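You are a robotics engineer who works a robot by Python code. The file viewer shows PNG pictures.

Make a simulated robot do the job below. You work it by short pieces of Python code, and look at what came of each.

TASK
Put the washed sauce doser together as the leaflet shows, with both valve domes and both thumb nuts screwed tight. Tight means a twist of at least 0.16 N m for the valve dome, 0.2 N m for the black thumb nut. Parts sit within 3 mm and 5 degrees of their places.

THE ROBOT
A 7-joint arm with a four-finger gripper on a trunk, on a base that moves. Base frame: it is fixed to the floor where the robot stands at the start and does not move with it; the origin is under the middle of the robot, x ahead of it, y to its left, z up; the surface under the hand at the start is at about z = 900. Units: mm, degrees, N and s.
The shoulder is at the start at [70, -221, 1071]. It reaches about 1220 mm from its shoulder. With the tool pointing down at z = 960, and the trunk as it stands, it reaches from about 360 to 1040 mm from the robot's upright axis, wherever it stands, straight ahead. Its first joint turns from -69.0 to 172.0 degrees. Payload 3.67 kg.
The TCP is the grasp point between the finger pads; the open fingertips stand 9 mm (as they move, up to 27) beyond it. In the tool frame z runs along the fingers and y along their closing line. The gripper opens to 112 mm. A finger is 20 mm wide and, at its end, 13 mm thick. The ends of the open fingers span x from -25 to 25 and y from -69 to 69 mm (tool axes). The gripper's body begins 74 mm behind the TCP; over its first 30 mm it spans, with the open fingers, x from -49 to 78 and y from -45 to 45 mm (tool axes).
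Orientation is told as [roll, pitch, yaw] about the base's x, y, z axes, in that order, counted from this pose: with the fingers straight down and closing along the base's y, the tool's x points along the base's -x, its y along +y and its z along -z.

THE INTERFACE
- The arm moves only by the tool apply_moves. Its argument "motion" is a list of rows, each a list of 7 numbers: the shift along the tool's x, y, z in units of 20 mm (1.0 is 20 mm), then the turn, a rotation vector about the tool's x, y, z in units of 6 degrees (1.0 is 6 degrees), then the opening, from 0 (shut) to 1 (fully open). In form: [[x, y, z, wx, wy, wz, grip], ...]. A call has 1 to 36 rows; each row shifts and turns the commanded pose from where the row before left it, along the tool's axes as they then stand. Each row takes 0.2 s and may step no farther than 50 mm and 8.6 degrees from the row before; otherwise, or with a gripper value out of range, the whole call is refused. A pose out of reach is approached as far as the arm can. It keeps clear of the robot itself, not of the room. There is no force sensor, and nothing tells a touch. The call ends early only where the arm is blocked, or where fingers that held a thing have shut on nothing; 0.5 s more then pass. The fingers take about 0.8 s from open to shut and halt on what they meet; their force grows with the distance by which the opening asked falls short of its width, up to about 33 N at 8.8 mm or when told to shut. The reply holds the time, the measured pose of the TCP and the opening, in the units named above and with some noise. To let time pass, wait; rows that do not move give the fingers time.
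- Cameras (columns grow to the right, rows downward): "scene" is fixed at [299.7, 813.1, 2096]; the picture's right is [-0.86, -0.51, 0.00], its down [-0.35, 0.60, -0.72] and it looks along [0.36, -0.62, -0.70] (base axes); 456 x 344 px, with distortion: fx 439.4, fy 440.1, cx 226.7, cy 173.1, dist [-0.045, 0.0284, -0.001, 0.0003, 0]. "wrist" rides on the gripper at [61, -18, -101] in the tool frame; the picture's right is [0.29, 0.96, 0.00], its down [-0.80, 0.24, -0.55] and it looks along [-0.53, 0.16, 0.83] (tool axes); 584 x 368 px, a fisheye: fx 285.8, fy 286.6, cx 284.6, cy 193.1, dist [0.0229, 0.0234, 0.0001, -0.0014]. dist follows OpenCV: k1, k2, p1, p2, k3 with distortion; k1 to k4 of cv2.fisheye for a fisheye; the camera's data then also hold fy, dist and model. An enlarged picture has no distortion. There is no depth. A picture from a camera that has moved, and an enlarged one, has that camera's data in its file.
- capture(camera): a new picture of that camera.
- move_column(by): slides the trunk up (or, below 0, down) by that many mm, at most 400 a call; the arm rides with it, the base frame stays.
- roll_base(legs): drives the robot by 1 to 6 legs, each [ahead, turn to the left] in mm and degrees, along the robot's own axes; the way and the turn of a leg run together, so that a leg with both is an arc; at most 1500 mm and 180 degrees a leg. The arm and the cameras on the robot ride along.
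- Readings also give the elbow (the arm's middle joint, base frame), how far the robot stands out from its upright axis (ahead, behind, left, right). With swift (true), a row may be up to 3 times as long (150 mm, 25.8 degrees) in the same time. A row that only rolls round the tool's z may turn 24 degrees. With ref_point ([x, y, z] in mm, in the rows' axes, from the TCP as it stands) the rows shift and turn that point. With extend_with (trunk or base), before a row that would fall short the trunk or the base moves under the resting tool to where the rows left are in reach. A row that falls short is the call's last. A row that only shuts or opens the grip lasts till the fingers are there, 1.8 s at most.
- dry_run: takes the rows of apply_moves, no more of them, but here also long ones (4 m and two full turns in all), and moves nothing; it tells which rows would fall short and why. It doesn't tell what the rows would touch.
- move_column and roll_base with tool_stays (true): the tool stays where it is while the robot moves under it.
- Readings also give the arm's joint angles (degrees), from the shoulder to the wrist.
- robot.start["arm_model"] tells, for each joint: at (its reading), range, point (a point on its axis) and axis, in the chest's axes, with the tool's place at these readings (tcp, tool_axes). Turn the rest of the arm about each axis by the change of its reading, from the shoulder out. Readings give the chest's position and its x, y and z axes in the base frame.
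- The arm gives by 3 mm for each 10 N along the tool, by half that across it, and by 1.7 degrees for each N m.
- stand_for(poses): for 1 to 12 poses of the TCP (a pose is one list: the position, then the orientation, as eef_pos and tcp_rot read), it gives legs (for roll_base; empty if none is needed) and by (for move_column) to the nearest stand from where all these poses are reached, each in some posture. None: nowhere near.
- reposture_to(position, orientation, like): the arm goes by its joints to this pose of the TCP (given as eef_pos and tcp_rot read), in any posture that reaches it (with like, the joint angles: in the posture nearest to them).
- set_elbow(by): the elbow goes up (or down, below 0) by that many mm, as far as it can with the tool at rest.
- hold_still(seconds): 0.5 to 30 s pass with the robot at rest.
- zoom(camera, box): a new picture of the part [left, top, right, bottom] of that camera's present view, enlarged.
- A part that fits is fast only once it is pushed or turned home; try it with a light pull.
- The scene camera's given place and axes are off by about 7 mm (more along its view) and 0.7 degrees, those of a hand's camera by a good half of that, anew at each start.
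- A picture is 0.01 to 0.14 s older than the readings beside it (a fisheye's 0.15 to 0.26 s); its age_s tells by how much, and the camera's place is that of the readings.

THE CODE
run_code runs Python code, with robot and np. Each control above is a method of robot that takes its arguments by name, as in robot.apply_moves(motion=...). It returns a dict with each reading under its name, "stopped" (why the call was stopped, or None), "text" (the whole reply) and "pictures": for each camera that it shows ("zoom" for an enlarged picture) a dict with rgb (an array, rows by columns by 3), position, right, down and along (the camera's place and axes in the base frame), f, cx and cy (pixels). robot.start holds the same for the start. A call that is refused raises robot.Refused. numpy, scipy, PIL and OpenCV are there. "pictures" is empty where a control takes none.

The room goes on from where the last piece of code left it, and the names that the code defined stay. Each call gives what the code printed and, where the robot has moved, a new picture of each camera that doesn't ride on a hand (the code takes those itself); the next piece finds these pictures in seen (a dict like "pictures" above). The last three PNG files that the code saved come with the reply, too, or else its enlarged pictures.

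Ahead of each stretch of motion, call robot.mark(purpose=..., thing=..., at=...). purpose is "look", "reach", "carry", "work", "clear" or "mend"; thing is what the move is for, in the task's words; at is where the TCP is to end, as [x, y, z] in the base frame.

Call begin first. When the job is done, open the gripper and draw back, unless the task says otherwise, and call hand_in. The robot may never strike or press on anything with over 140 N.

Request:
begin()

```text
The code runs in /workdir/runs/start0.
time: 0.0
eef_pos: [697.9, -226.9, 1267.6]
tcp_rot: [0.0, 0.1, 0.1]
grip_width: 112.0
joint angles: [166.9, -1.3, -2.0, 90.9, 1.7, -76.0, -2.0]
elbow: [222.9, -208.4, 1565.3]
trunk travel left (down, up): [-519.0, 321.0]
robot x, y, heading: [-1.0, 0.0, -0.1]
stands out: [747.0, 280.0, 300.0, 306.0]
chest position: [-0.6, -0.6, 1071.8]
chest axes: [[1.0, 0.0, -0.0001], [0.0, 1.0, 0.0003], [0.0001, -0.0003, 1.0]]
at 0 s; pictures: scene
```

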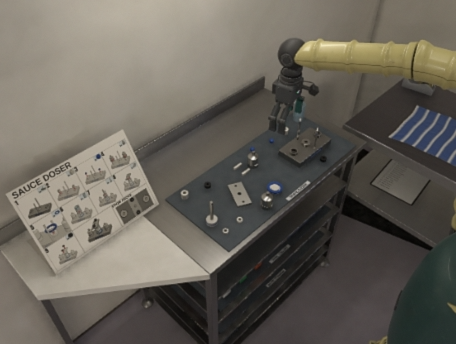

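```python
from PIL import Image
import cv2
print(robot.start.keys())
print(robot.start['arm_model'])
def save(p,name,s=1):
    im=Image.fromarray(p['rgb'])
    if s!=1: im=im.resize((int(im.width*s),int(im.height*s)),Image.LANCZOS)
    im.save(name)
r=robot.zoom(camera='scene',box=[0,120,170,280])
print(r['text'])
z=r['pictures']['zoom']; print({k:(v if k!='rgb' else v.shape) for k,v in z.items()})
save(z,'a.png')
r=robot.zoom(camera='scene',box=[160,100,360,260])
save(r['pictures']['zoom'],'b.png')
r=robot.capture(camera='wrist')
print(r['text'])
w=r['pictures']['wrist'];print({k:(v if k!='rgb' else v.shape) for k,v in w.items()})
save(w,'c.png',2)
```

```text
dict_keys(['stopped', 'text', 'time', 'eef_pos', 'tcp_rot', 'grip_width', 'joint angles', 'elbow', 'trunk travel left (down, up)', 'robot x, y, heading', 'stands out', 'chest position', 'chest axes', 'pictures', 'arm_model'])
{'at': [166.9, -1.26, -1.95, 90.92, 1.71, -76.04, -2.03], 'range': [[-66.0, 170.0], [-23.0, 147.0], [-147.0, 147.0], [2.0, 144.0], [-164.0, 164.0], [-115.0, 115.0], [-172.0, 172.0]], 'point': [[69.8, -135.9, 0.1], [69.8, -221.2, 0.2], [105.2, -217.7, 152.1], [223.2, -210.9, 498.3], [381.0, -215.4, 496.7], [697.6, -226.6, 418.0], [697.6, -226.6, 363.0]], 'axis': [[0.0, -1.0, 0.0003], [0.974, -0.0001, -0.2265], [0.2265, 0.0222, 0.9738], [0.0282, 0.9992, -0.0293], [0.9699, -0.0344, -0.2412], [-0.0354, -0.9994, 0.0003], [0.0001, -0.0003, -1.0]], 'slides': [False, False, False, False, False, False, False], 'tcp': [697.6, -226.7, 196.5], 'tool_axes': [[-1.0, -0.0001, -0.0001], [-0.0001, 1.0, -0.0003], [0.0001, -0.0003, -1.0]]}
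2.14 times; it has an f, cx and cy of its own
{'position': array([ 299.7,  813.1, 2096. ]), 'right': array([-0.8613, -0.5081,  0.    ]), 'down': array([-0.3544,  0.6007, -0.7167]), 'along': array([ 0.3641, -0.6173, -0.6974]), 'f': 942.3, 'cx': 504.5, 'cy': 114.5, 'age_s': 0.116, 'rgb': (347, 456, 3)}
taken
{'position': array([ 635.8, -246.1, 1368.8]), 'right': array([-0.2872,  0.9579, -0.002 ]), 'down': array([0.7966, 0.24  , 0.5549]), 'along': array([ 0.5319,  0.1577, -0.832 ]), 'f': 285.8, 'cx': 284.6, 'cy': 193.1, 'fy': 286.6, 'dist': array([ 0.0229,  0.0234,  0.0001, -0.0014]), 'model': 'fisheye', 'age_s': 0.162, 'rgb': (368, 584, 3)}
at 0 s; pictures: a.png, b.png, c.png
```

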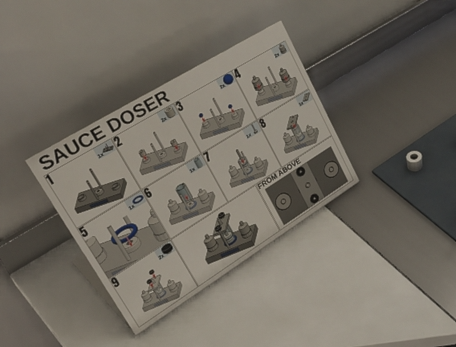

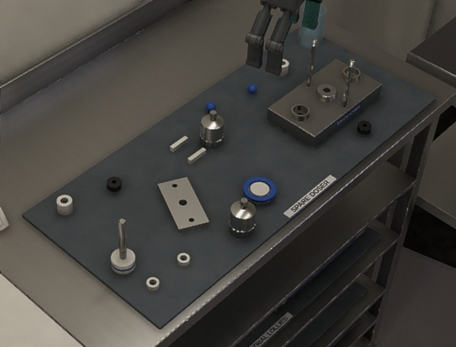

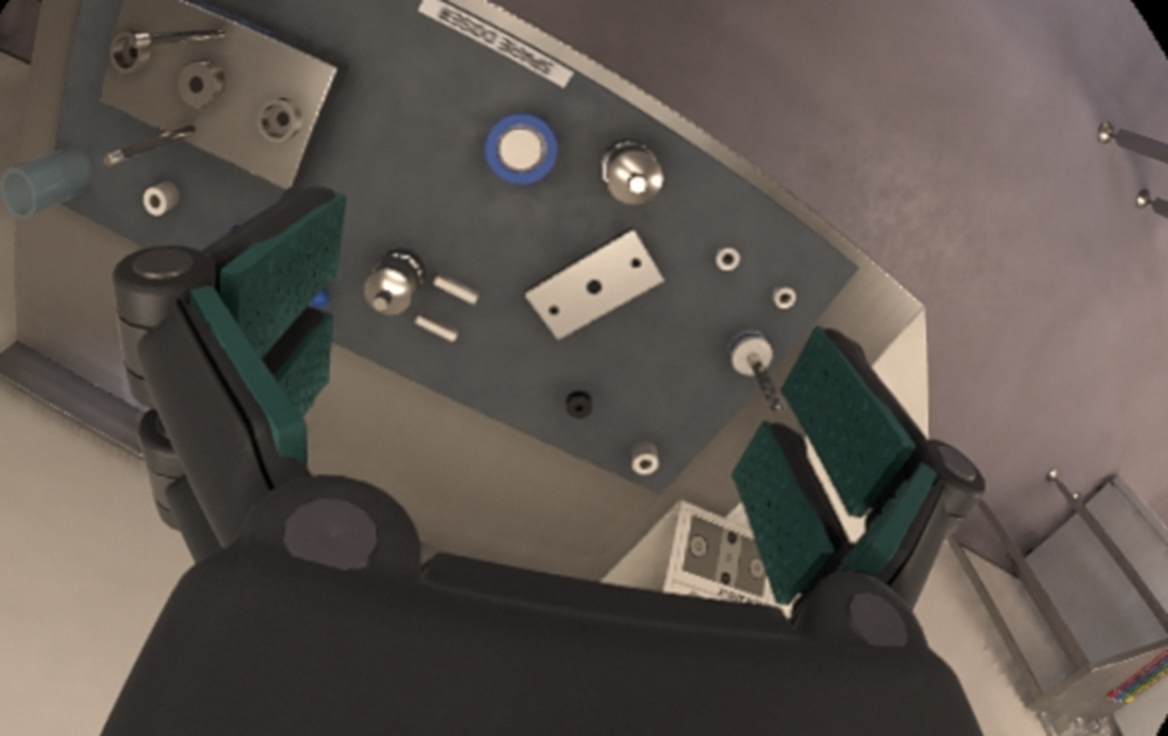

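```python
def zm(cam,box):
    return robot.zoom(camera=cam,box=[float(b) for b in box])['pictures']['zoom']
def ray(p,u,v):
    fy=p.get('fy',p['f'])
    x=(u-p['cx'])/p['f']; y=(v-p['cy'])/fy
    if 'dist' in p and p['dist'] is not None:
        K=np.array([[p['f'],0,p['cx']],[0,fy,p['cy']],[0,0,1]])
        pt=np.array([[[u,v]]],float)
        if p.get('model')=='fisheye':
            x,y=cv2.fisheye.undistortPoints(pt,K,np.array(p['dist'],float))[0,0]
        else:
            x,y=cv2.undistortPoints(pt,K,np.array(p['dist'],float))[0,0]
    d=x*np.array(p['right'])+y*np.array(p['down'])+np.array(p['along'])
    return np.array(p['position'],float),d/np.linalg.norm(d)
def proj(p,X):
    X=np.atleast_2d(np.array(X,float))-np.array(p['position'])
    c=np.stack([X@np.array(p['right']),X@np.array(p['down']),X@np.array(p['along'])],1)
    fy=p.get('fy',p['f'])
    K=np.array([[p['f'],0,p['cx']],[0,fy,p['cy']],[0,0,1]])
    if 'dist' in p and p['dist'] is not None:
        if p.get('model')=='fisheye':
            rr=np.hypot(c[:,0],c[:,1]); th=np.arctan2(rr,c[:,2]); k=p['dist']
            thd=th*(1+k[0]*th**2+k[1]*th**4+k[2]*th**6+k[3]*th**8)
            rr=np.maximum(rr,1e-9)
            return np.stack([p['cx']+p['f']*thd*c[:,0]/rr,p['cy']+fy*thd*c[:,1]/rr],1)
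        return cv2.projectPoints(c,np.zeros(3),np.zeros(3),K,np.array(p['dist'],float))[0][:,0]
    return np.stack([p['cx']+p['f']*c[:,0]/c[:,2],p['cy']+fy*c[:,1]/c[:,2]],1)
def onz(p,u,v,z):
    o,d=ray(p,u,v); return o+d*(z-o[2])/d[2]
def mosaic(cam,box,n,m):
    pass
# leaflet mosaic: 6x zooms warped to a front view
S=robot.start['pictures']['scene']
corn_z=[(26,160),(282,21),(358,184),(135,333)]
dirs=[ray(z,*c)[1] for c in corn_z]
tiles=[]
for cx in (35,85,130):
    for cy in (150,185,220,255):
        tiles.append(zm('scene',[max(0,cx-38),cy-28.5,max(0,cx-38)+76,cy+28.5]))
print([t['f'] for t in tiles], tiles[0]['rgb'].shape)
W,H=1500,1100
out=np.zeros((H,W,3),np.float32); wt=np.zeros((H,W),np.float32)
for t in tiles:
    src=proj(t,[t['position']+d*1000 for d in dirs]).astype(np.float32)
    M=cv2.getPerspectiveTransform(src,np.array([[20,20],[W-20,20],[W-20,H-20],[20,H-20]],np.float32))
    out+=cv2.warpPerspective(t['rgb'].astype(np.float32),M,(W,H),flags=cv2.INTER_CUBIC)
    wt+=cv2.warpPerspective(np.ones(t['rgb'].shape[:2],np.float32),M,(W,H),flags=cv2.INTER_CUBIC)
leaf=np.clip(out/np.maximum(wt,1e-3)[...,None]*1.5,0,255).astype(np.uint8)
Image.fromarray(leaf).save('a.png')
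```

```text
[2581.1, 2578.3, 2572.8, 2567.3, 2600.5, 2597.7, 2592.1, 2586.6, 2617.3, 2614.5, 2611.7, 2606.1] (347, 456, 3)
at 0 s; pictures: a.png
```

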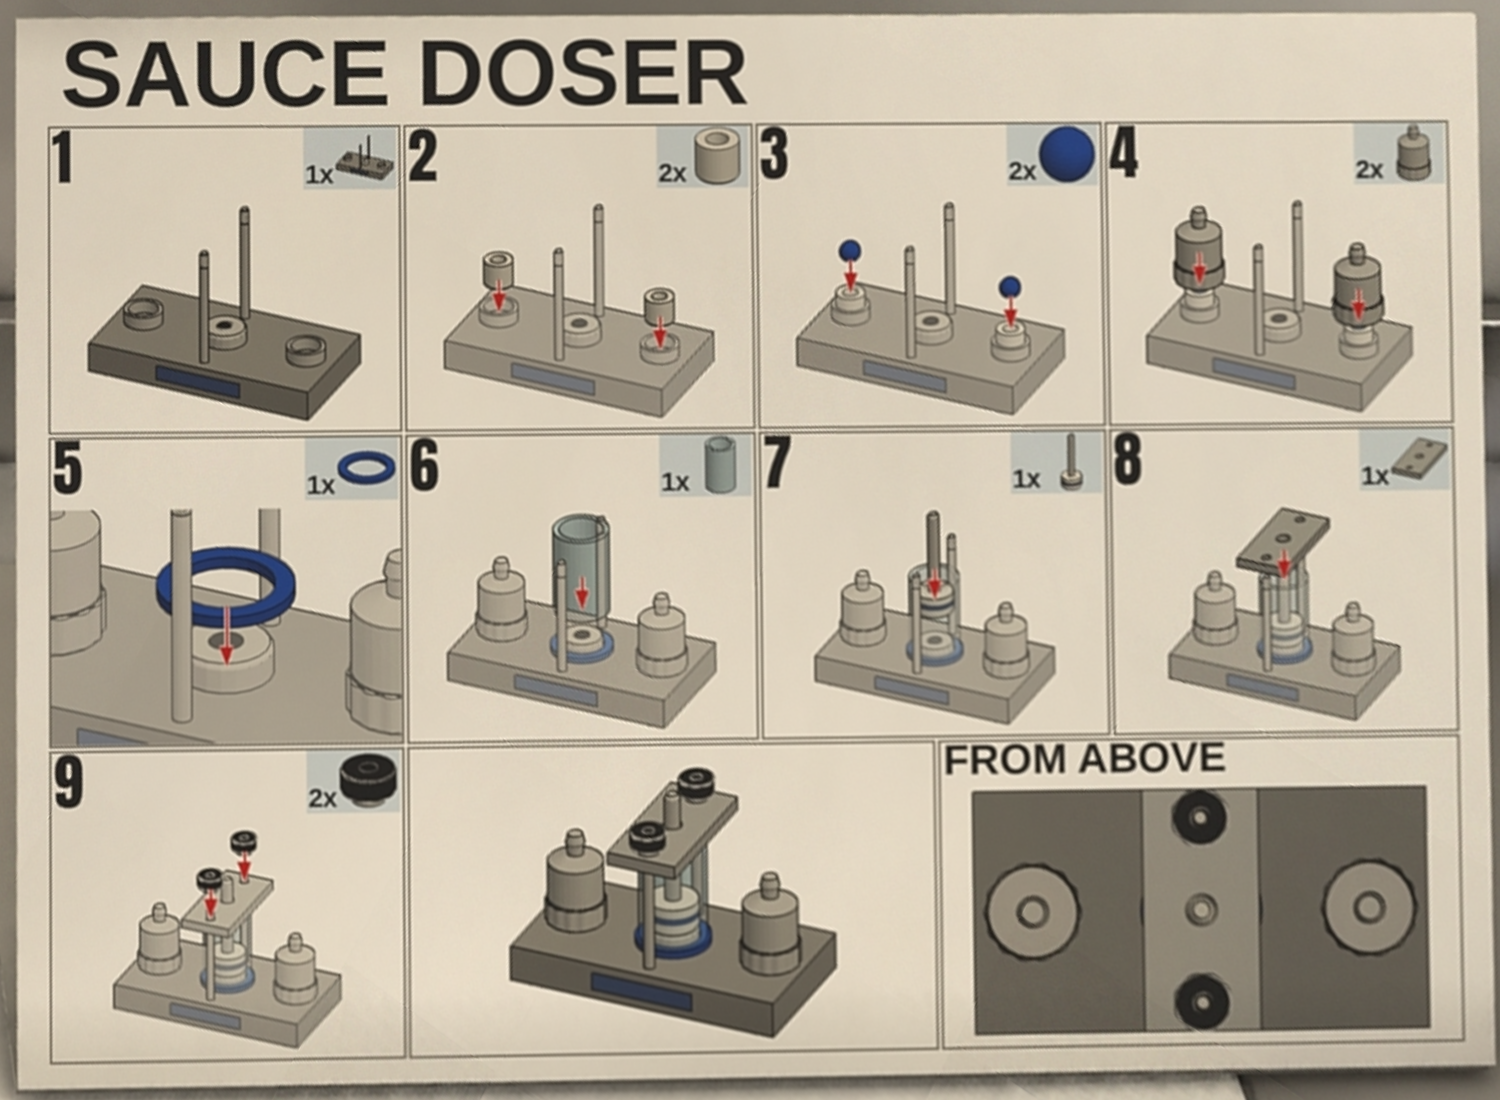

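```python
def grid(ims,n):
    ims=[i['rgb'] if isinstance(i,dict) else i for i in ims]
    h=max(i.shape[0] for i in ims); w=max(i.shape[1] for i in ims)
    rows=(len(ims)+n-1)//n
    o=np.zeros((h*rows,w*n,3),np.uint8)
    for k,i in enumerate(ims):
        o[(k//n)*h:(k//n)*h+i.shape[0],(k%n)*w:(k%n)*w+i.shape[1]]=i
    return o
def gam(a,g=0.7): return (255*(a/255.)**g).astype(np.uint8)
def sz(u,v,w=76): return zm('scene',[u-w/2,v-w*3/8,u+w/2,v+w*3/8])
S0=[sz(305,145),sz(290,115),sz(250,158),sz(265,195),sz(215,218),sz(205,190)]
Image.fromarray(gam(grid(S0,3))).save('a.png')
def wz(u,v,w=97): return zm('wrist',[u-w/2,v-w*368/584/2,u+w/2,v+w*368/584/2])
W0=[wz(100,48,150),wz(49,90),wz(200,150),wz(290,82,120),wz(300,165,150),wz(375,165,150)]
Image.fromarray(gam(grid(W0[:4],2))).save('b.png')
W0.append(wz(310,215))
Image.fromarray(gam(grid(W0[4:],2))).save('c.png')
for t in S0+W0: print(t['rgb'].shape,t['f'],t['cx'],t['cy'],t['along'])
```

```text
(347, 456, 3) 2625.9 -241.2 341.4 [ 0.3641 -0.6173 -0.6974]
(347, 456, 3) 2623.0 -150.9 520.5 [ 0.3641 -0.6173 -0.6974]
(347, 456, 3) 2631.6 88.2 263.6 [ 0.3641 -0.6173 -0.6974]
(347, 456, 3) 2631.6 -2.1 42.0 [ 0.3641 -0.6173 -0.6974]
(347, 456, 3) 2631.6 298.1 -95.9 [ 0.3641 -0.6173 -0.6974]
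(347, 456, 3) 2631.6 358.1 72.1 [ 0.3641 -0.6173 -0.6974]
(584, 584, 3) 553.6 814.8 695.7 [ 0.5319  0.1577 -0.832 ]
(584, 584, 3) 740.6 1154.5 673.2 [ 0.5319  0.1577 -0.832 ]
(584, 584, 3) 1523.5 777.1 539.6 [ 0.5319  0.1577 -0.832 ]
(584, 584, 3) 1256.9 264.9 818.3 [ 0.5319  0.1577 -0.832 ]
(584, 584, 3) 1061.8 229.4 402.3 [ 0.5319  0.1577 -0.832 ]
(584, 584, 3) 962.6 -52.2 400.4 [ 0.5319  0.1577 -0.832 ]
(584, 584, 3) 1675.8 136.8 159.3 [ 0.5319  0.1577 -0.832 ]
at 0 s; pictures: a.png, b.png, c.png
```

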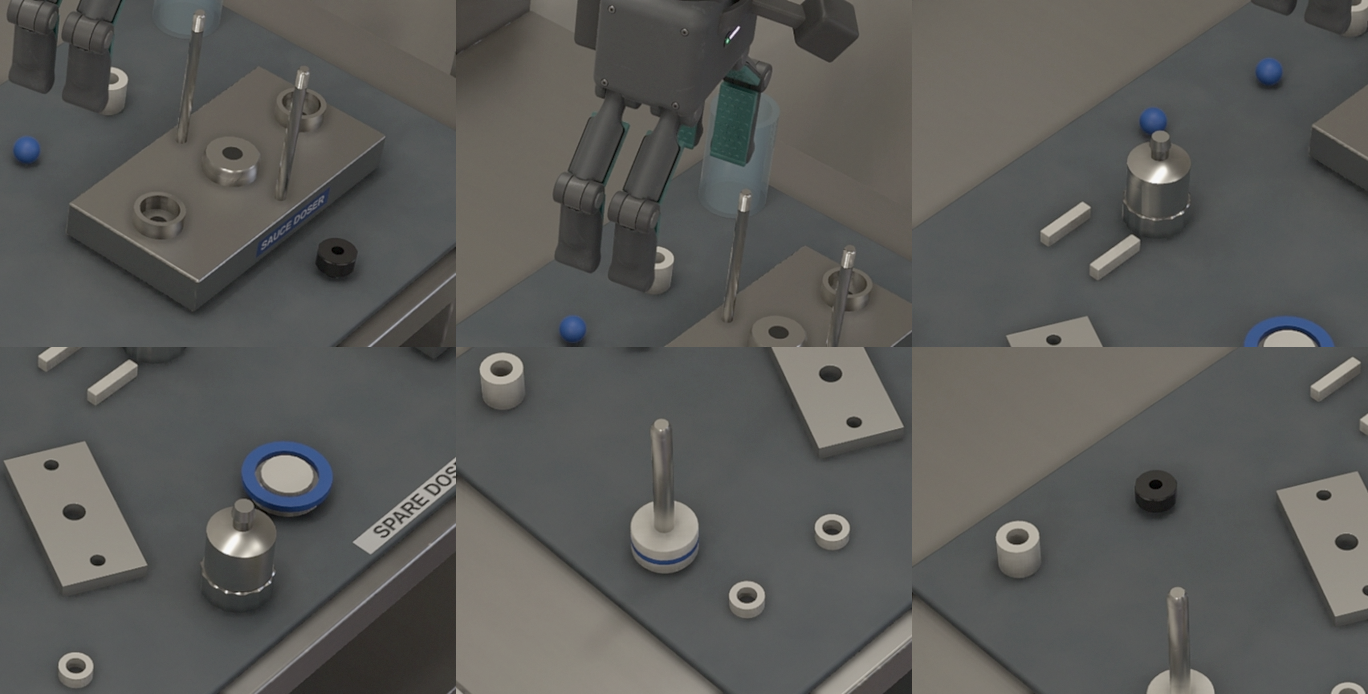

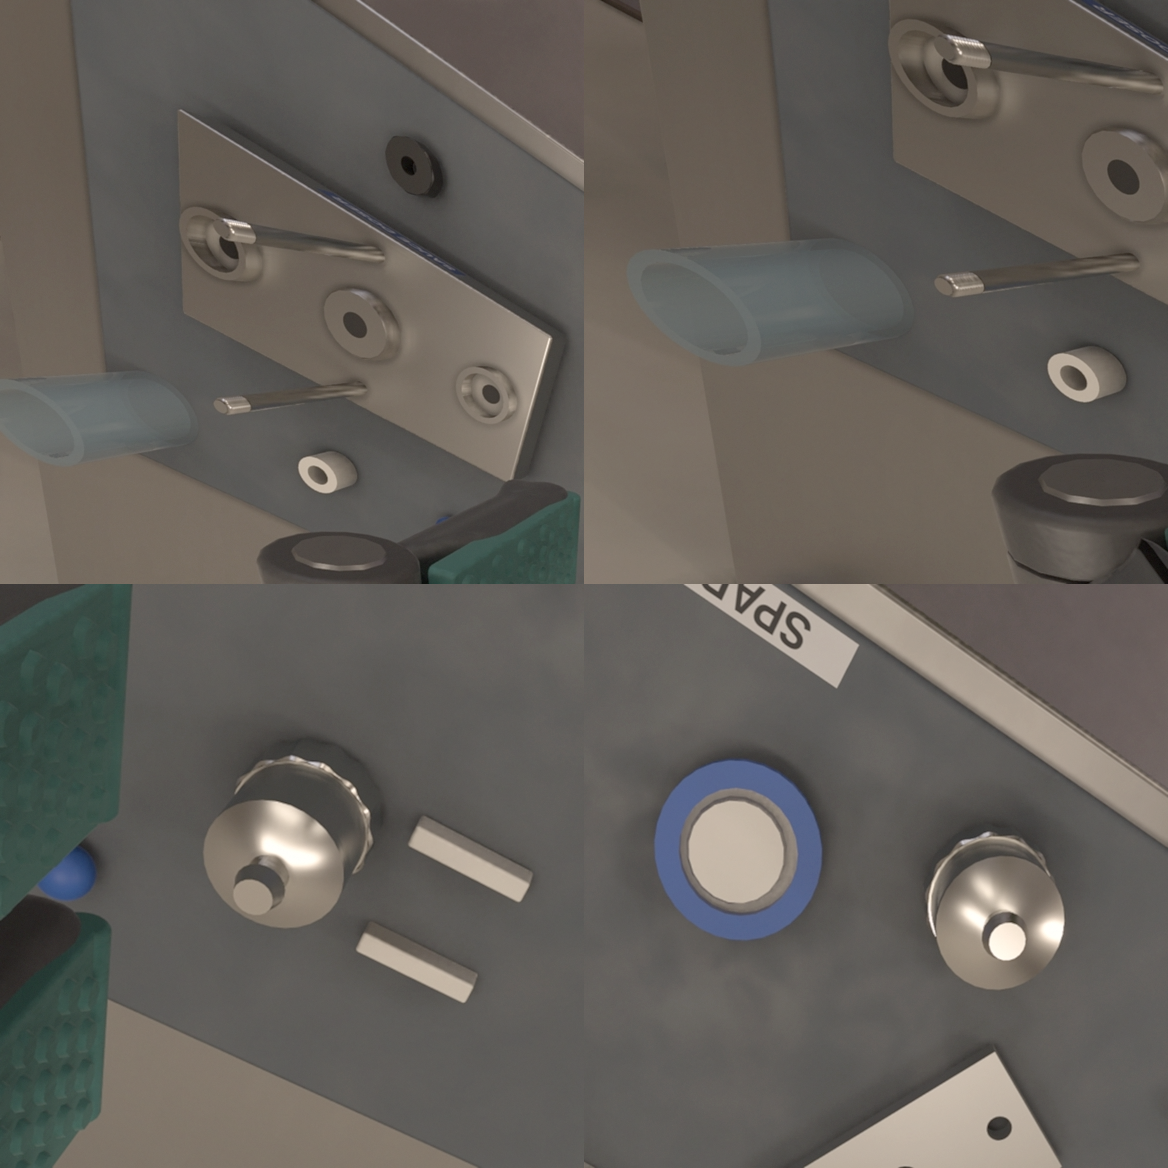

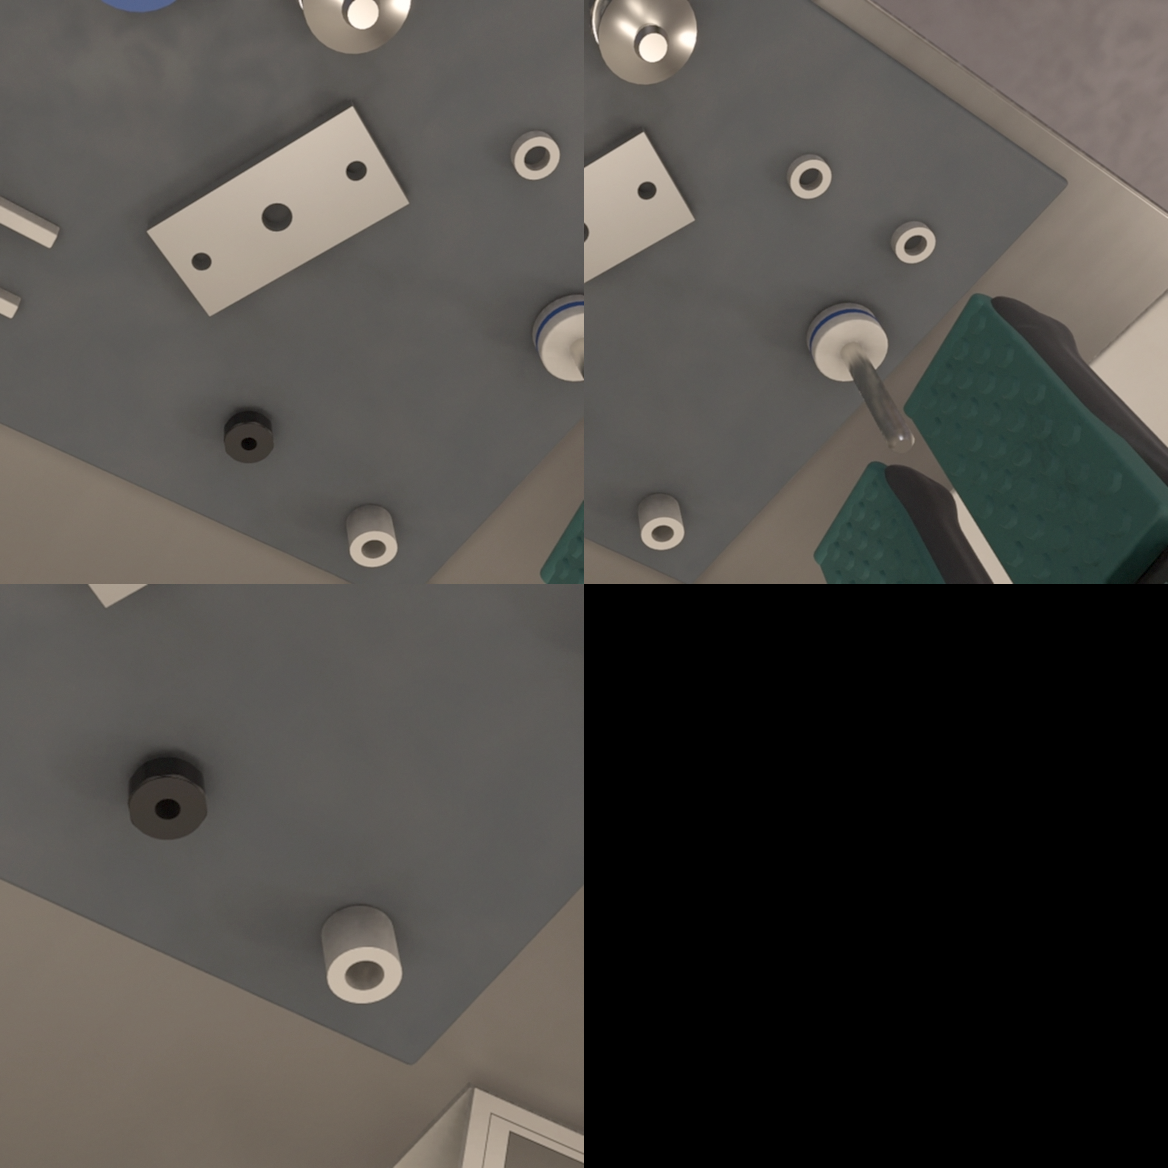

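```python
np.set_printoptions(precision=1,suppress=True,linewidth=160)
def tri(obs):
    A=np.zeros((3,3));b=np.zeros(3);rs=[]
    for p,u,v in obs:
        o,d=ray(p,u,v);P=np.eye(3)-np.outer(d,d);A+=P;b+=P@o;rs.append((o,P))
    X=np.linalg.solve(A,b)
    return X,[round(float(np.linalg.norm(P@(X-o))),1) for o,P in rs]
O={'sockL':[(S0[0],159.5,210),(W0[0],484,394)],
'spig':[(S0[0],232.5,153),(W0[0],355,324.5)],
'rodF':[(S0[0],199,14),(W0[0],221,407)],
'rodN':[(S0[0],303.5,70),(W0[0],221,229)],
'nut1':[(S0[0],338,250.5),(W0[0],408,165)],
'cNL':[(S0[0],194,283),(W0[0],552,338)],
'cNR':[(S0[0],384,139),(W0[0],179,110)],
'cFR':[(S0[0],260,68),(W0[0],184,314)],
'dome1':[(S0[2],249,137),(W0[2],252,312)],
'ball2':[(S0[2],241,121),(W0[2],67,288)],
'post':[(S0[3],287,127),(W0[3],152,267)],
'dome2':[(S0[3],244,159),(W0[3],423,357)],
'ph1':[(S0[3],51,118),(W0[4],201,261)],
'ph2':[(S0[3],74,164.5),(W0[4],277,216.5)],
'ph3':[(S0[3],97.5,213),(W0[4],356,170.5)],
'nut2':[(S0[5],243.5,137.5),(W0[4],248.5,443.5)],
'seat2':[(S0[5],106,190),(W0[4],373.5,548.5)],
'sr1':[(S0[4],376,180),(W0[5],227,178)],
'sr2':[(S0[4],291,248),(W0[5],331,245)],
'pist':[(S0[4],205,78),(W0[5],317,440)],
'seat1':[(S0[0],110,78),(W0[0],318,474)],
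}
for k,o in O.items(): print(k,*tri(o))
print(robot.start['eef_pos'],robot.start['tcp_rot'])
for t in W0: print(t['position'].round(3).tolist(),t['right'].round(4).tolist())
r=robot.capture(camera='wrist'); print(r.keys())
```

```text
sockL [ 737.  -451.8  941.7] [0.3, 0.3]
spig [ 718.8 -529.8  942.3] [0.9, 0.9]
rodF [ 760.4 -540.8 1037.1] [1.1, 1.1]
rodN [ 678.6 -523.  1034.3] [0.8, 0.8]
nut1 [ 628.3 -506.6  912.3] [0.7, 0.7]
cNL [ 693.1 -414.3  926. ] [0.2, 0.2]
cNR [ 641.9 -627.8  916.7] [0.1, 0.1]
cFR [ 749.4 -656.4  917.2] [2.0, 2.0]
dome1 [ 857.9 -336.7  970.9] [0.6, 0.6]
ball2 [ 899.5 -408.5  912.2] [0.6, 0.6]
post [ 723.8 -260.4  912.7] [0.4, 0.4]
dome2 [ 713.9 -172.8  969.2] [0.4, 0.4]
ph1 [ 855.8 -195.3  909.3] [0.0, 0.0]
ph2 [ 823.6 -167.7  909.4] [0.1, 0.1]
ph3 [ 791.9 -140.2  909. ] [0.0, 0.0]
nut2 [ 947.  -143.4  916.9] [0.2, 0.2]
seat2 [991.3 -57.2 923.7] [0.5, 0.5]
sr1 [763.4 -63.3 906.8] [0.3, 0.3]
sr2 [780.9   4.8 906.2] [0.2, 0.2]
pist [ 841.4   -5.7 1005.5] [1.5, 1.5]
seat1 [ 832.6 -581.3  926.4] [0.9, 0.9]
[697.9, -226.9, 1267.6] [0.0, 0.1, 0.1]
[635.8, -246.1, 1368.8] [-0.2872, 0.9579, -0.002]
[635.8, -246.1, 1368.8] [-0.2872, 0.9579, -0.002]
[635.8, -246.1, 1368.8] [-0.2872, 0.9579, -0.002]
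[635.8, -246.1, 1368.8] [-0.2872, 0.9579, -0.002]
[635.8, -246.1, 1368.8] [-0.2872, 0.9579, -0.002]
[635.8, -246.1, 1368.8] [-0.2872, 0.9579, -0.002]
[635.8, -246.1, 1368.8] [-0.2872, 0.9579, -0.002]
dict_keys(['stopped', 'text', 'taken', 'pictures'])
at 0 s; pictures: none, as the robot has not moved
```

```python
from scipy.spatial.transform import Rotation as Rot
R0=np.diag([-1.,1,-1])
def Rm(rpy): return Rot.from_euler('xyz',rpy,degrees=True).as_matrix()@R0
def rpy(R): return Rot.from_matrix(R@R0).as_euler('xyz',degrees=True)
def camR(p): return np.stack([p['right'],p['down'],p['along']],1)
R=Rm(robot.start['tcp_rot'])
print((R.T@camR(w)).round(4).tolist(), R.T@(w['position']-robot.start['eef_pos']))
F0=[wz(148,150,130),wz(412,230,140)]
Image.fromarray(gam(grid(F0,2))).save('a.png')
for t in F0: print(t['f'],t['cx'],t['cy'])
G0=sz(290,100,100)
save(G0,'b.png',2.5)
```

```text
[[0.2855, -0.796, -0.5336], [0.9584, 0.2386, 0.1568], [0.0025, -0.5563, 0.8311]] [  62.3  -19.1 -101.1]
969.0 831.5 468.4
928.4 -188.9 147.4
at 0 s; pictures: a.png, b.png
```

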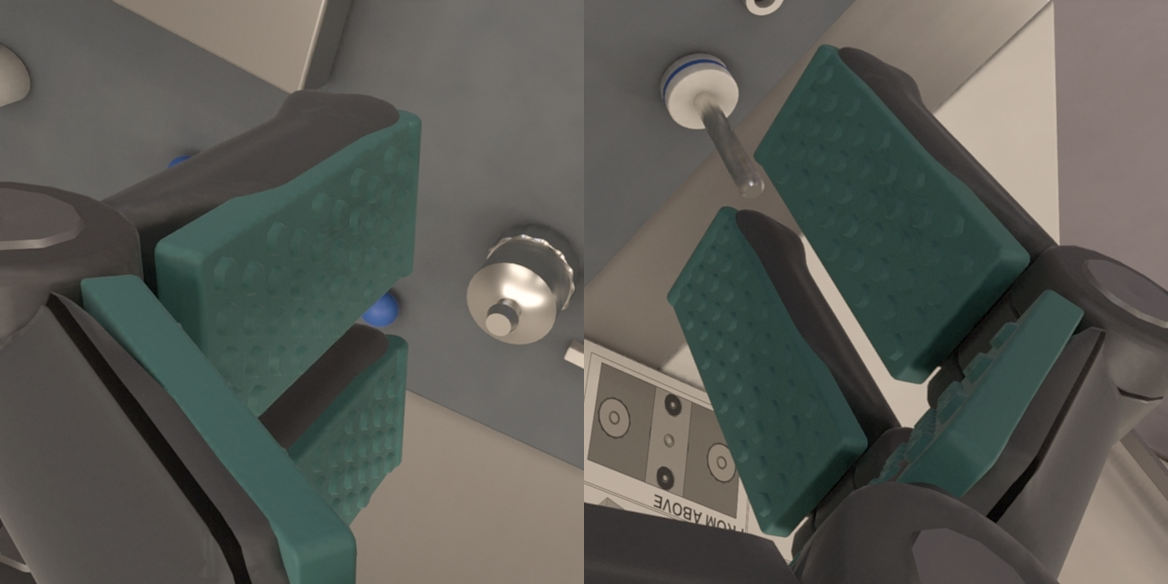

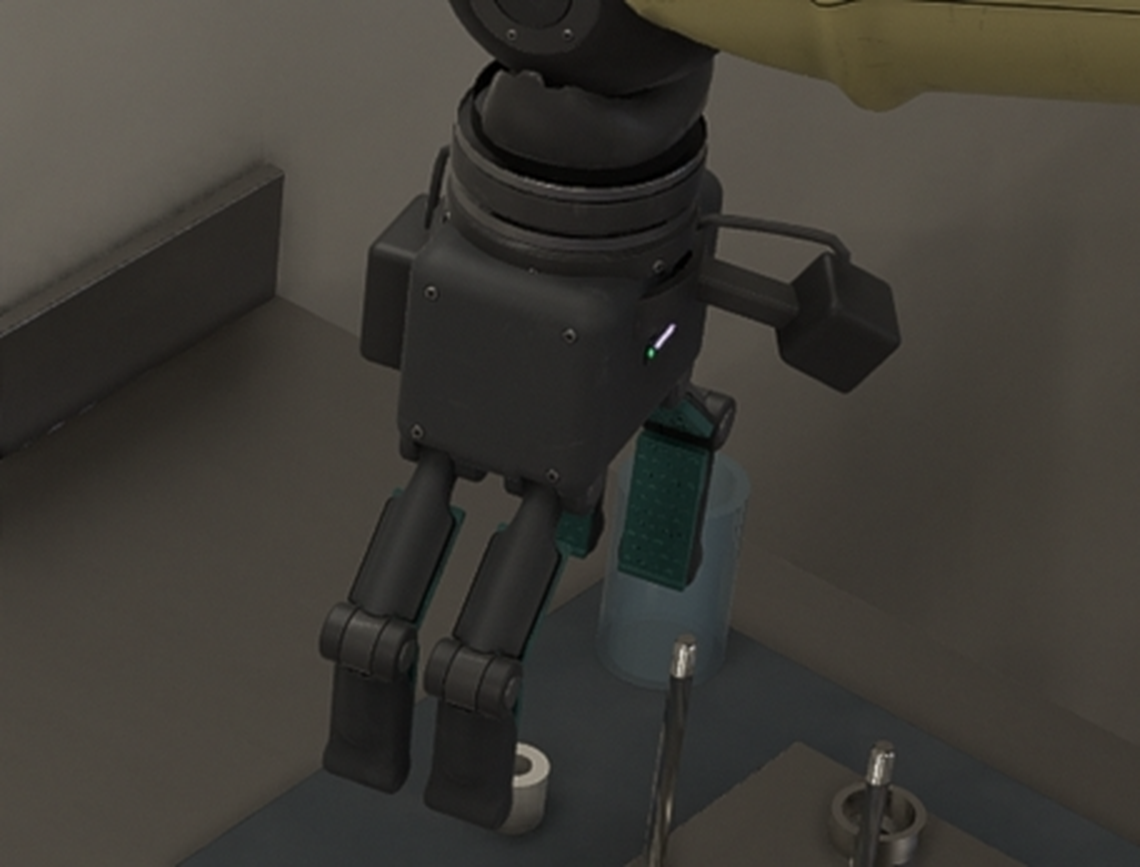

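```python
Rtc0=R.T@camR(w); ttc0=np.array([61.,-18,-101])
def tool_ray(p,u,v,Rtc=None,ttc=None):
    Rtc=Rtc0 if Rtc is None else Rtc; ttc=ttc0 if ttc is None else ttc
    return ttc,Rtc@np.array([(u-p['cx'])/p['f'],(v-p['cy'])/p['f'],1])
for p,y,pts in((F0[0],-56,[(420,118),(413,273),(407,342),(401,462),(200,258)]),(F0[1],56,[(238,46),(171,155),(137,209),(83,296),(308,378),(180,531)])):
    for q in pts:
        o,d=tool_ray(p,*q); print(o+d*(y-o[1])/d[1])
def top(p,c,half=40,s=7,gridstep=10):
    n=int(2*half*s)
    i=(np.arange(n)-n/2)/s
    Y,X=np.meshgrid(c[1]-i,c[0]-i)
    uv=proj(p,np.stack([X.ravel(),Y.ravel(),np.full(X.size,c[2])],1)).astype(np.float32)
    im=cv2.remap(p['rgb'],uv[:,0].reshape(n,n),uv[:,1].reshape(n,n),cv2.INTER_CUBIC)
    im=gam(im)
    if gridstep:
        for a in np.arange(-int(half/gridstep),int(half/gridstep)+1)*gridstep:
            for b in np.arange(-int(half/gridstep),int(half/gridstep)+1)*gridstep:
                cv2.circle(im,(int(round(n/2+a*s)),int(round(n/2+b*s))),2 if a==0 and b==0 else 1,(255,0,0),-1)
    return im
P={k:tri(o)[0] for k,o in O.items()}
Image.fromarray(grid([top(W0[0],P['sockL'],30),top(W0[0],P['spig'],30),top(W0[1],P['seat1'],30),top(W0[3],P['post'],30),top(W0[6],P['nut2'],30),top(W0[6],P['seat2'],30),top(W0[2],P['ball2'],30),top(W0[3],P['dome2']-[0,0,20],30),top(W0[4],P['ph3'],30)],3)).save('a.png')
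print(onz(S0[1],277,195,903),onz(S0[0],27,150,911))
for pos in ([991,-57,940],[832,-581,940],[700,-608,975],[628,-506,930],[815,-700,1000],[815,-700,1150],[720,-530,1150]):
    print(pos,robot.stand_for(poses=[pos+[0,0,-13]])['text'])
```

```text
[ 19.6 -56.   15.4]
[ -0.8 -56.   16.3]
[-10.7 -56.   15.6]
[-31.  -56.   16.1]
[ 21.  -56.  -31.5]
[20.2 56.  14.6]
[ 1.1 56.  14.5]
[-9.7 56.  14.6]
[-28.8  56.   14.6]
[  2.3  56.  -30.5]
[-26.1  56.  -31. ]
[ 824.3 -705.9  903. ] [ 854.3 -496.5  911. ]
[991, -57, 940] legs: [[150.0, 0.0]]
by: 0.0
[832, -581, 940] legs: [[75.0, 0.0]]
by: 0.0
[700, -608, 975] legs: []
by: 0.0
[628, -506, 930] legs: []
by: 0.0
[815, -700, 1000] legs: [[0.0, -45.0], [106.1, 0.0], [0.0, 45.0]]
by: 0.0
[815, -700, 1150] legs: [[0.0, -26.6], [167.7, 0.0], [0.0, 26.6]]
by: 0.0
[720, -530, 1150] legs: []
by: 0.0
at 0 s; pictures: scene, a.png
```

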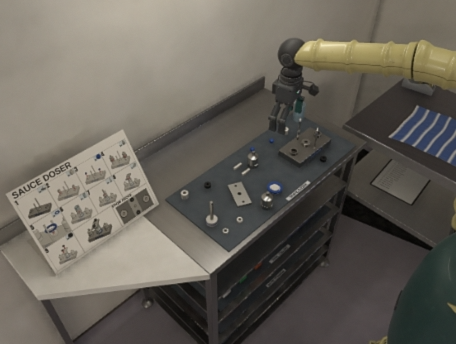

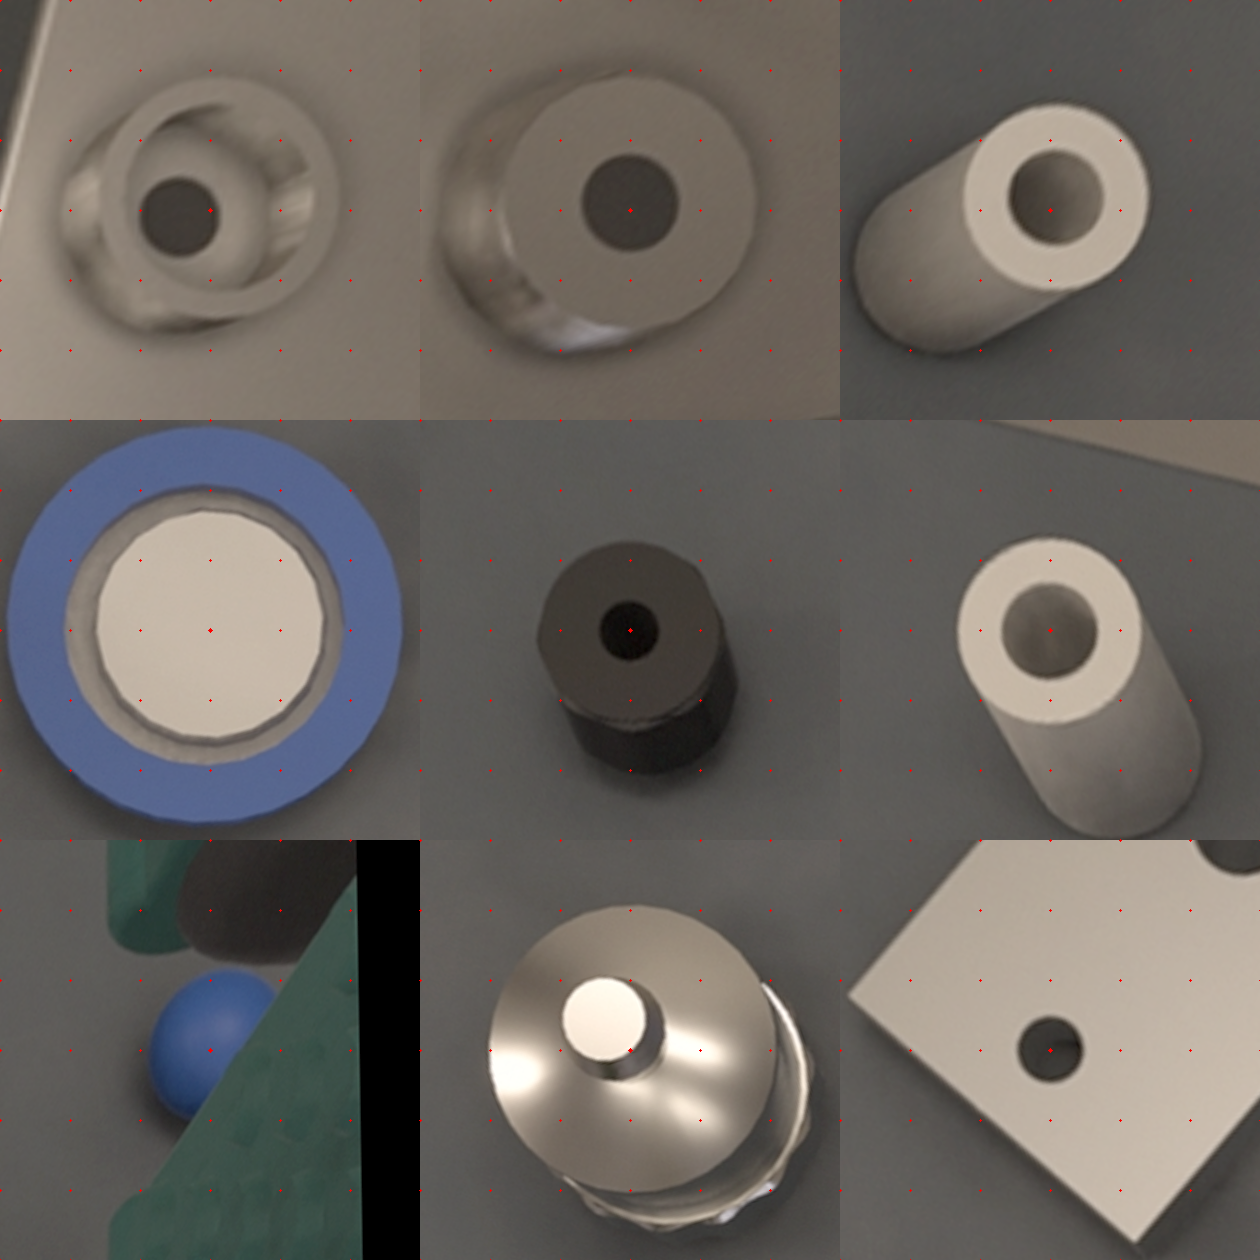

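```python
from scipy.spatial.transform import Slerp
CMD={'p':np.array([697.4,-227.1,1268.0]),'R':Rm([0,0,0]),'g':112.}
def toR(o):
    if np.isscalar(o): return Rm([0,0,o])
    o=np.array(o,float)
    return o if o.shape==(3,3) else Rm(o)
def rows_from(poses,start=None):
    p=(start or CMD)['p'].copy();R=(start or CMD)['R'].copy();rows=[]
    for q,Q,g in poses:
        Q=toR(Q);q=np.array(q,float)
        rows.append([*(R.T@(q-p)/20),*(Rot.from_matrix(R.T@Q).as_rotvec(degrees=True)/6),float(np.clip(g/112,0,1))])
        p,R=q,Q
    return [[float(a) for a in r] for r in rows]
for seq in ([([832,-581,1100],60,50),([832,-581,930],60,50),([832,-581,1100],60,50),([701,-608,970],60,50)],
            [([991,-57,1100],0,50),([991,-57,930],0,50)],
            [([824,-706,1150],0,50),([824,-706,980],0,50),([719,-530,1170],-13,50)],
            [([628,-506,1100],-90,50),([628,-506,930],-100,50)]):
    print(robot.dry_run(motion=rows_from(seq))['text'])
```

```text
every row is in reach
every row is in reach
every row is in reach
every row is in reach
at 0 s; pictures: scene
```

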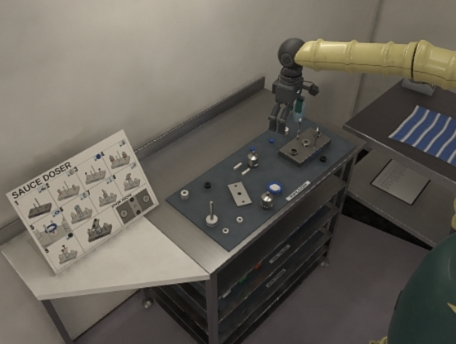

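```python
def plan(wps,v=38.,wv=8.0,blend=40.,acc=2.0):
    pts=[(CMD['p'].copy(),CMD['R'].copy(),CMD['g'])]
    for wp in wps:
        pts.append((np.array(wp[0],float),toR(wp[1]) if wp[1] is not None else pts[-1][1],wp[2] if len(wp)>2 and wp[2] is not None else pts[-1][2]))
    # state vector: pos, rpy (unwrapped), grip
    V=[]
    for p,R,g in pts:
        e=rpy(R)
        if V: e[2]+=360*np.round((V[-1][5]-e[2])/360)
        V.append(np.r_[p,e,g])
    V=np.array(V);D=[V[0]]
    for i in range(1,len(V)-1):
        la=np.linalg.norm(V[i,:3]-V[i-1,:3]);lb=np.linalg.norm(V[i+1,:3]-V[i,:3])
        a=V[i]+(V[i-1]-V[i])*min(0.5,blend/max(la,1e-6));b=V[i]+(V[i+1]-V[i])*min(0.5,blend/max(lb,1e-6))
        for t in np.linspace(0,1,15): D.append((1-t)**2*a+2*t*(1-t)*V[i]+t*t*b)
    D.append(V[-1]);D=np.array(D);dd=np.diff(D,axis=0)
    s=np.r_[0,np.cumsum(np.maximum(np.maximum(np.linalg.norm(dd[:,:3],axis=1)/v,np.linalg.norm(dd[:,3:6],axis=1)/wv),1e-9))]
    n=1
    while True:
        k=np.arange(n)+0.5; prof=np.minimum(1,np.minimum(k,n-k)/acc)
        if prof.sum()>=s[-1]: break
        n+=1
    ss=np.cumsum(prof)/prof.sum()*s[-1]
    Q=np.stack([np.interp(ss,s,D[:,j]) for j in range(7)],1)
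    return [(q[:3],Rm(q[3:6]),q[6]) for q in Q]
LOG=[]
def run(poses,quiet=False):
    global last
    for i in range(0,len(poses),36):
        ch=poses[i:i+36]
        last=robot.apply_moves(motion=rows_from(ch))
        CMD.update(p=np.array(ch[-1][0],float),R=toR(ch[-1][1]),g=ch[-1][2])
        LOG.append((dict(CMD),{k:v for k,v in last.items() if k!='pictures'}))
        if last['stopped']:
            print('STOPPED',last['text']); raise RuntimeError('stopped')
    if not quiet: print('t',last['time'],'cmd',CMD['p'],rpy(CMD['R']),'| err',np.array(last['eef_pos'])-CMD['p'],(np.array(last['tcp_rot'])-rpy(CMD['R'])+180)%360-180,'grip',last['grip_width'])
    return last
def go(*wps,**k): return run(plan(wps,**k))
def grip(g,extra=0): return run([(CMD['p'],CMD['R'],g)]*(1+extra))
ST=[]
def station():
    w=robot.capture(camera='wrist')['pictures']['wrist']
    s={'id':len(ST),'w':w,'cmd':dict(CMD),'p':np.array(last['eef_pos']),'R':Rm(last['tcp_rot']),'g':last['grip_width'],'z':{}}
    ST.append(s)
    print('station',s['id'],'cam in read tool',s['R'].T@(w['position']-s['p']),'in cmd tool',CMD['R'].T@(w['position']-CMD['p']),'rot diff read',Rot.from_matrix(s['R'].T@camR(w)@Rtc0.T).as_rotvec(degrees=True).round(2).tolist(),'cmd',Rot.from_matrix(CMD['R'].T@camR(w)@Rtc0.T).as_rotvec(degrees=True).round(2).tolist())
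    return s
def look(s,name,X,half=30,minw=62):
    w=s['w'];u,v=proj(w,X)[0];d=np.linalg.norm(np.array(X)-w['position'])
    h=max(half/d*w['f'],minw/2)
    box=[max(0,u-h),max(0,v-h),min(584,u+h),min(368,v+h)]
    if box[2]-box[0]<8 or box[3]-box[1]<8: return None
    try: p=zm('wrist',box)
    except robot.Refused as e:
        print(name,e);return None
    s['z'][name]=p;return p
last=robot.start
P['sockR']=2*P['spig']-P['sockL']; P['glass']=np.array([824.,-706,985]); P['ball1']=np.array([854.,-496,911])
s0=station()
for k in P: look(s0,k,P[k])
robot.mark(purpose='reach',thing='first valve seat',at=[833,-582,935])
go(([780,-442,1185],40,75))
s1=station()
for k in P: look(s1,k,P[k])
save(s1['w'],'a.png',2)
print(last['text'])
```

```text
station 0 cam in read tool [  62.3  -19.1 -101.1] in cmd tool [  61.6  -19.  -100.8] rot diff read [0.0, 0.0, 0.0] cmd [0.0, 0.1, -0.1]
t 2.9 cmd [ 780. -442. 1185.] [ 0.  0. 40.] | err [ 1.8 -0.2 -0.3] [-0.1  0.   0. ] grip 76.3
station 1 cam in read tool [  62.   -17.7 -101. ] in cmd tool [  60.7  -18.9 -100.7] rot diff read [-0.1, 0.17, -0.21] cmd [0.0, 0.17, -0.21]
time: 2.9
eef_pos: [781.8, -442.2, 1184.7]
tcp_rot: [-0.1, 0.0, 40.0]
grip_width: 76.3
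joint angles: [154.9, 19.0, -1.1, 79.5, -17.4, -74.4, -44.6]
elbow: [307.2, -392.8, 1503.5]
joints allow a turn about the tool's z of: [250.0, -150.0]
trunk travel left (down, up): [-519.0, 321.0]
robot x, y, heading: [-1.0, 0.0, -0.1]
stands out: [836.0, 280.0, 300.0, 519.0]
chest position: [-0.5, -0.8, 1071.8]
chest axes: [[1.0, -0.0001, -0.0002], [0.0001, 1.0, 0.0005], [0.0002, -0.0005, 1.0]]
at 3 s; pictures: scene, a.png
```

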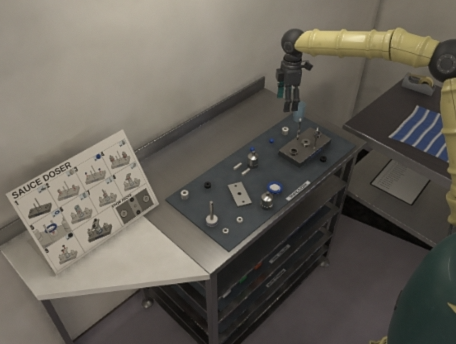

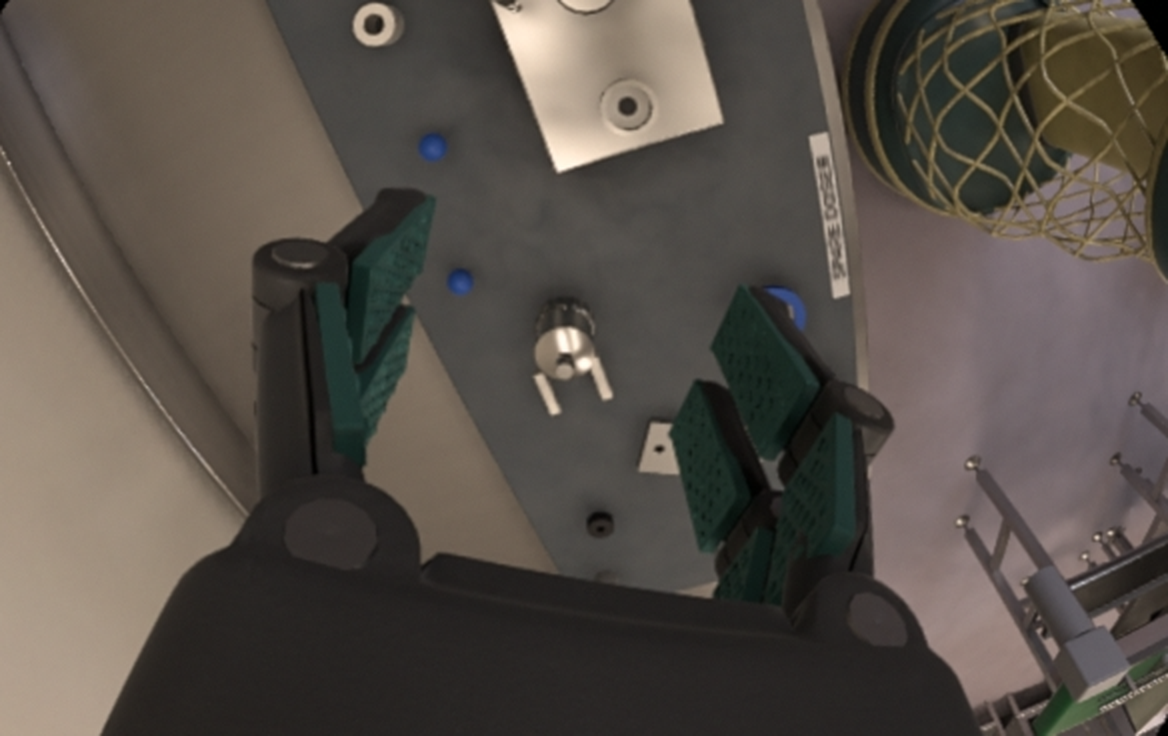

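```python
SC={}
def slook(X,w=60):
    u,v=proj(S,X)[0]; return sz(u,v,w)
for k in P: SC[k]=slook(P[k])
def fingers(s):
    g=s['g'];R=s['cmd']['R'];p=s['cmd']['p']
    look(s,'fL',p+R@np.array([-5,-g/2,20]),45);look(s,'fR',p+R@np.array([-5,g/2,20]),45)
fingers(s1)
go(([833,-582,1080],70,50))
s2=station()
for k in P: look(s2,k,P[k])
fingers(s2)
save(s2['w'],'a.png',2)
Image.fromarray(gam(grid([s1['z']['fL'],s1['z']['fR'],s2['z']['fL'],s2['z']['fR']],2))).save('b.png')
print(last['text'])
```

```text
t 4.9 cmd [ 833. -582. 1080.] [ 0.  0. 70.] | err [ 0.9  2.  -1.3] [ 0.1  0.1 -0.2] grip 51.1
station 2 cam in read tool [  62.9  -18.5 -102.2] in cmd tool [  60.6  -18.6 -101. ] rot diff read [-0.02, 0.23, -0.07] cmd [-0.13, 0.33, 0.13]
time: 4.9
eef_pos: [833.9, -580.0, 1078.7]
tcp_rot: [0.1, 0.1, 69.8]
grip_width: 51.1
joint angles: [142.4, 30.9, 3.2, 67.1, -27.5, -74.0, -79.0]
elbow: [372.1, -485.9, 1403.4]
joints allow a turn about the tool's z of: [290.0, -100.0]
trunk travel left (down, up): [-519.0, 321.0]
robot x, y, heading: [-1.0, 0.0, -0.1]
stands out: [885.0, 280.0, 300.0, 669.0]
chest position: [-0.5, -1.1, 1071.8]
chest axes: [[1.0, -0.0001, -0.0003], [0.0001, 1.0, 0.0008], [0.0003, -0.0008, 1.0]]
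at 5 s; pictures: scene, a.png, b.png
```

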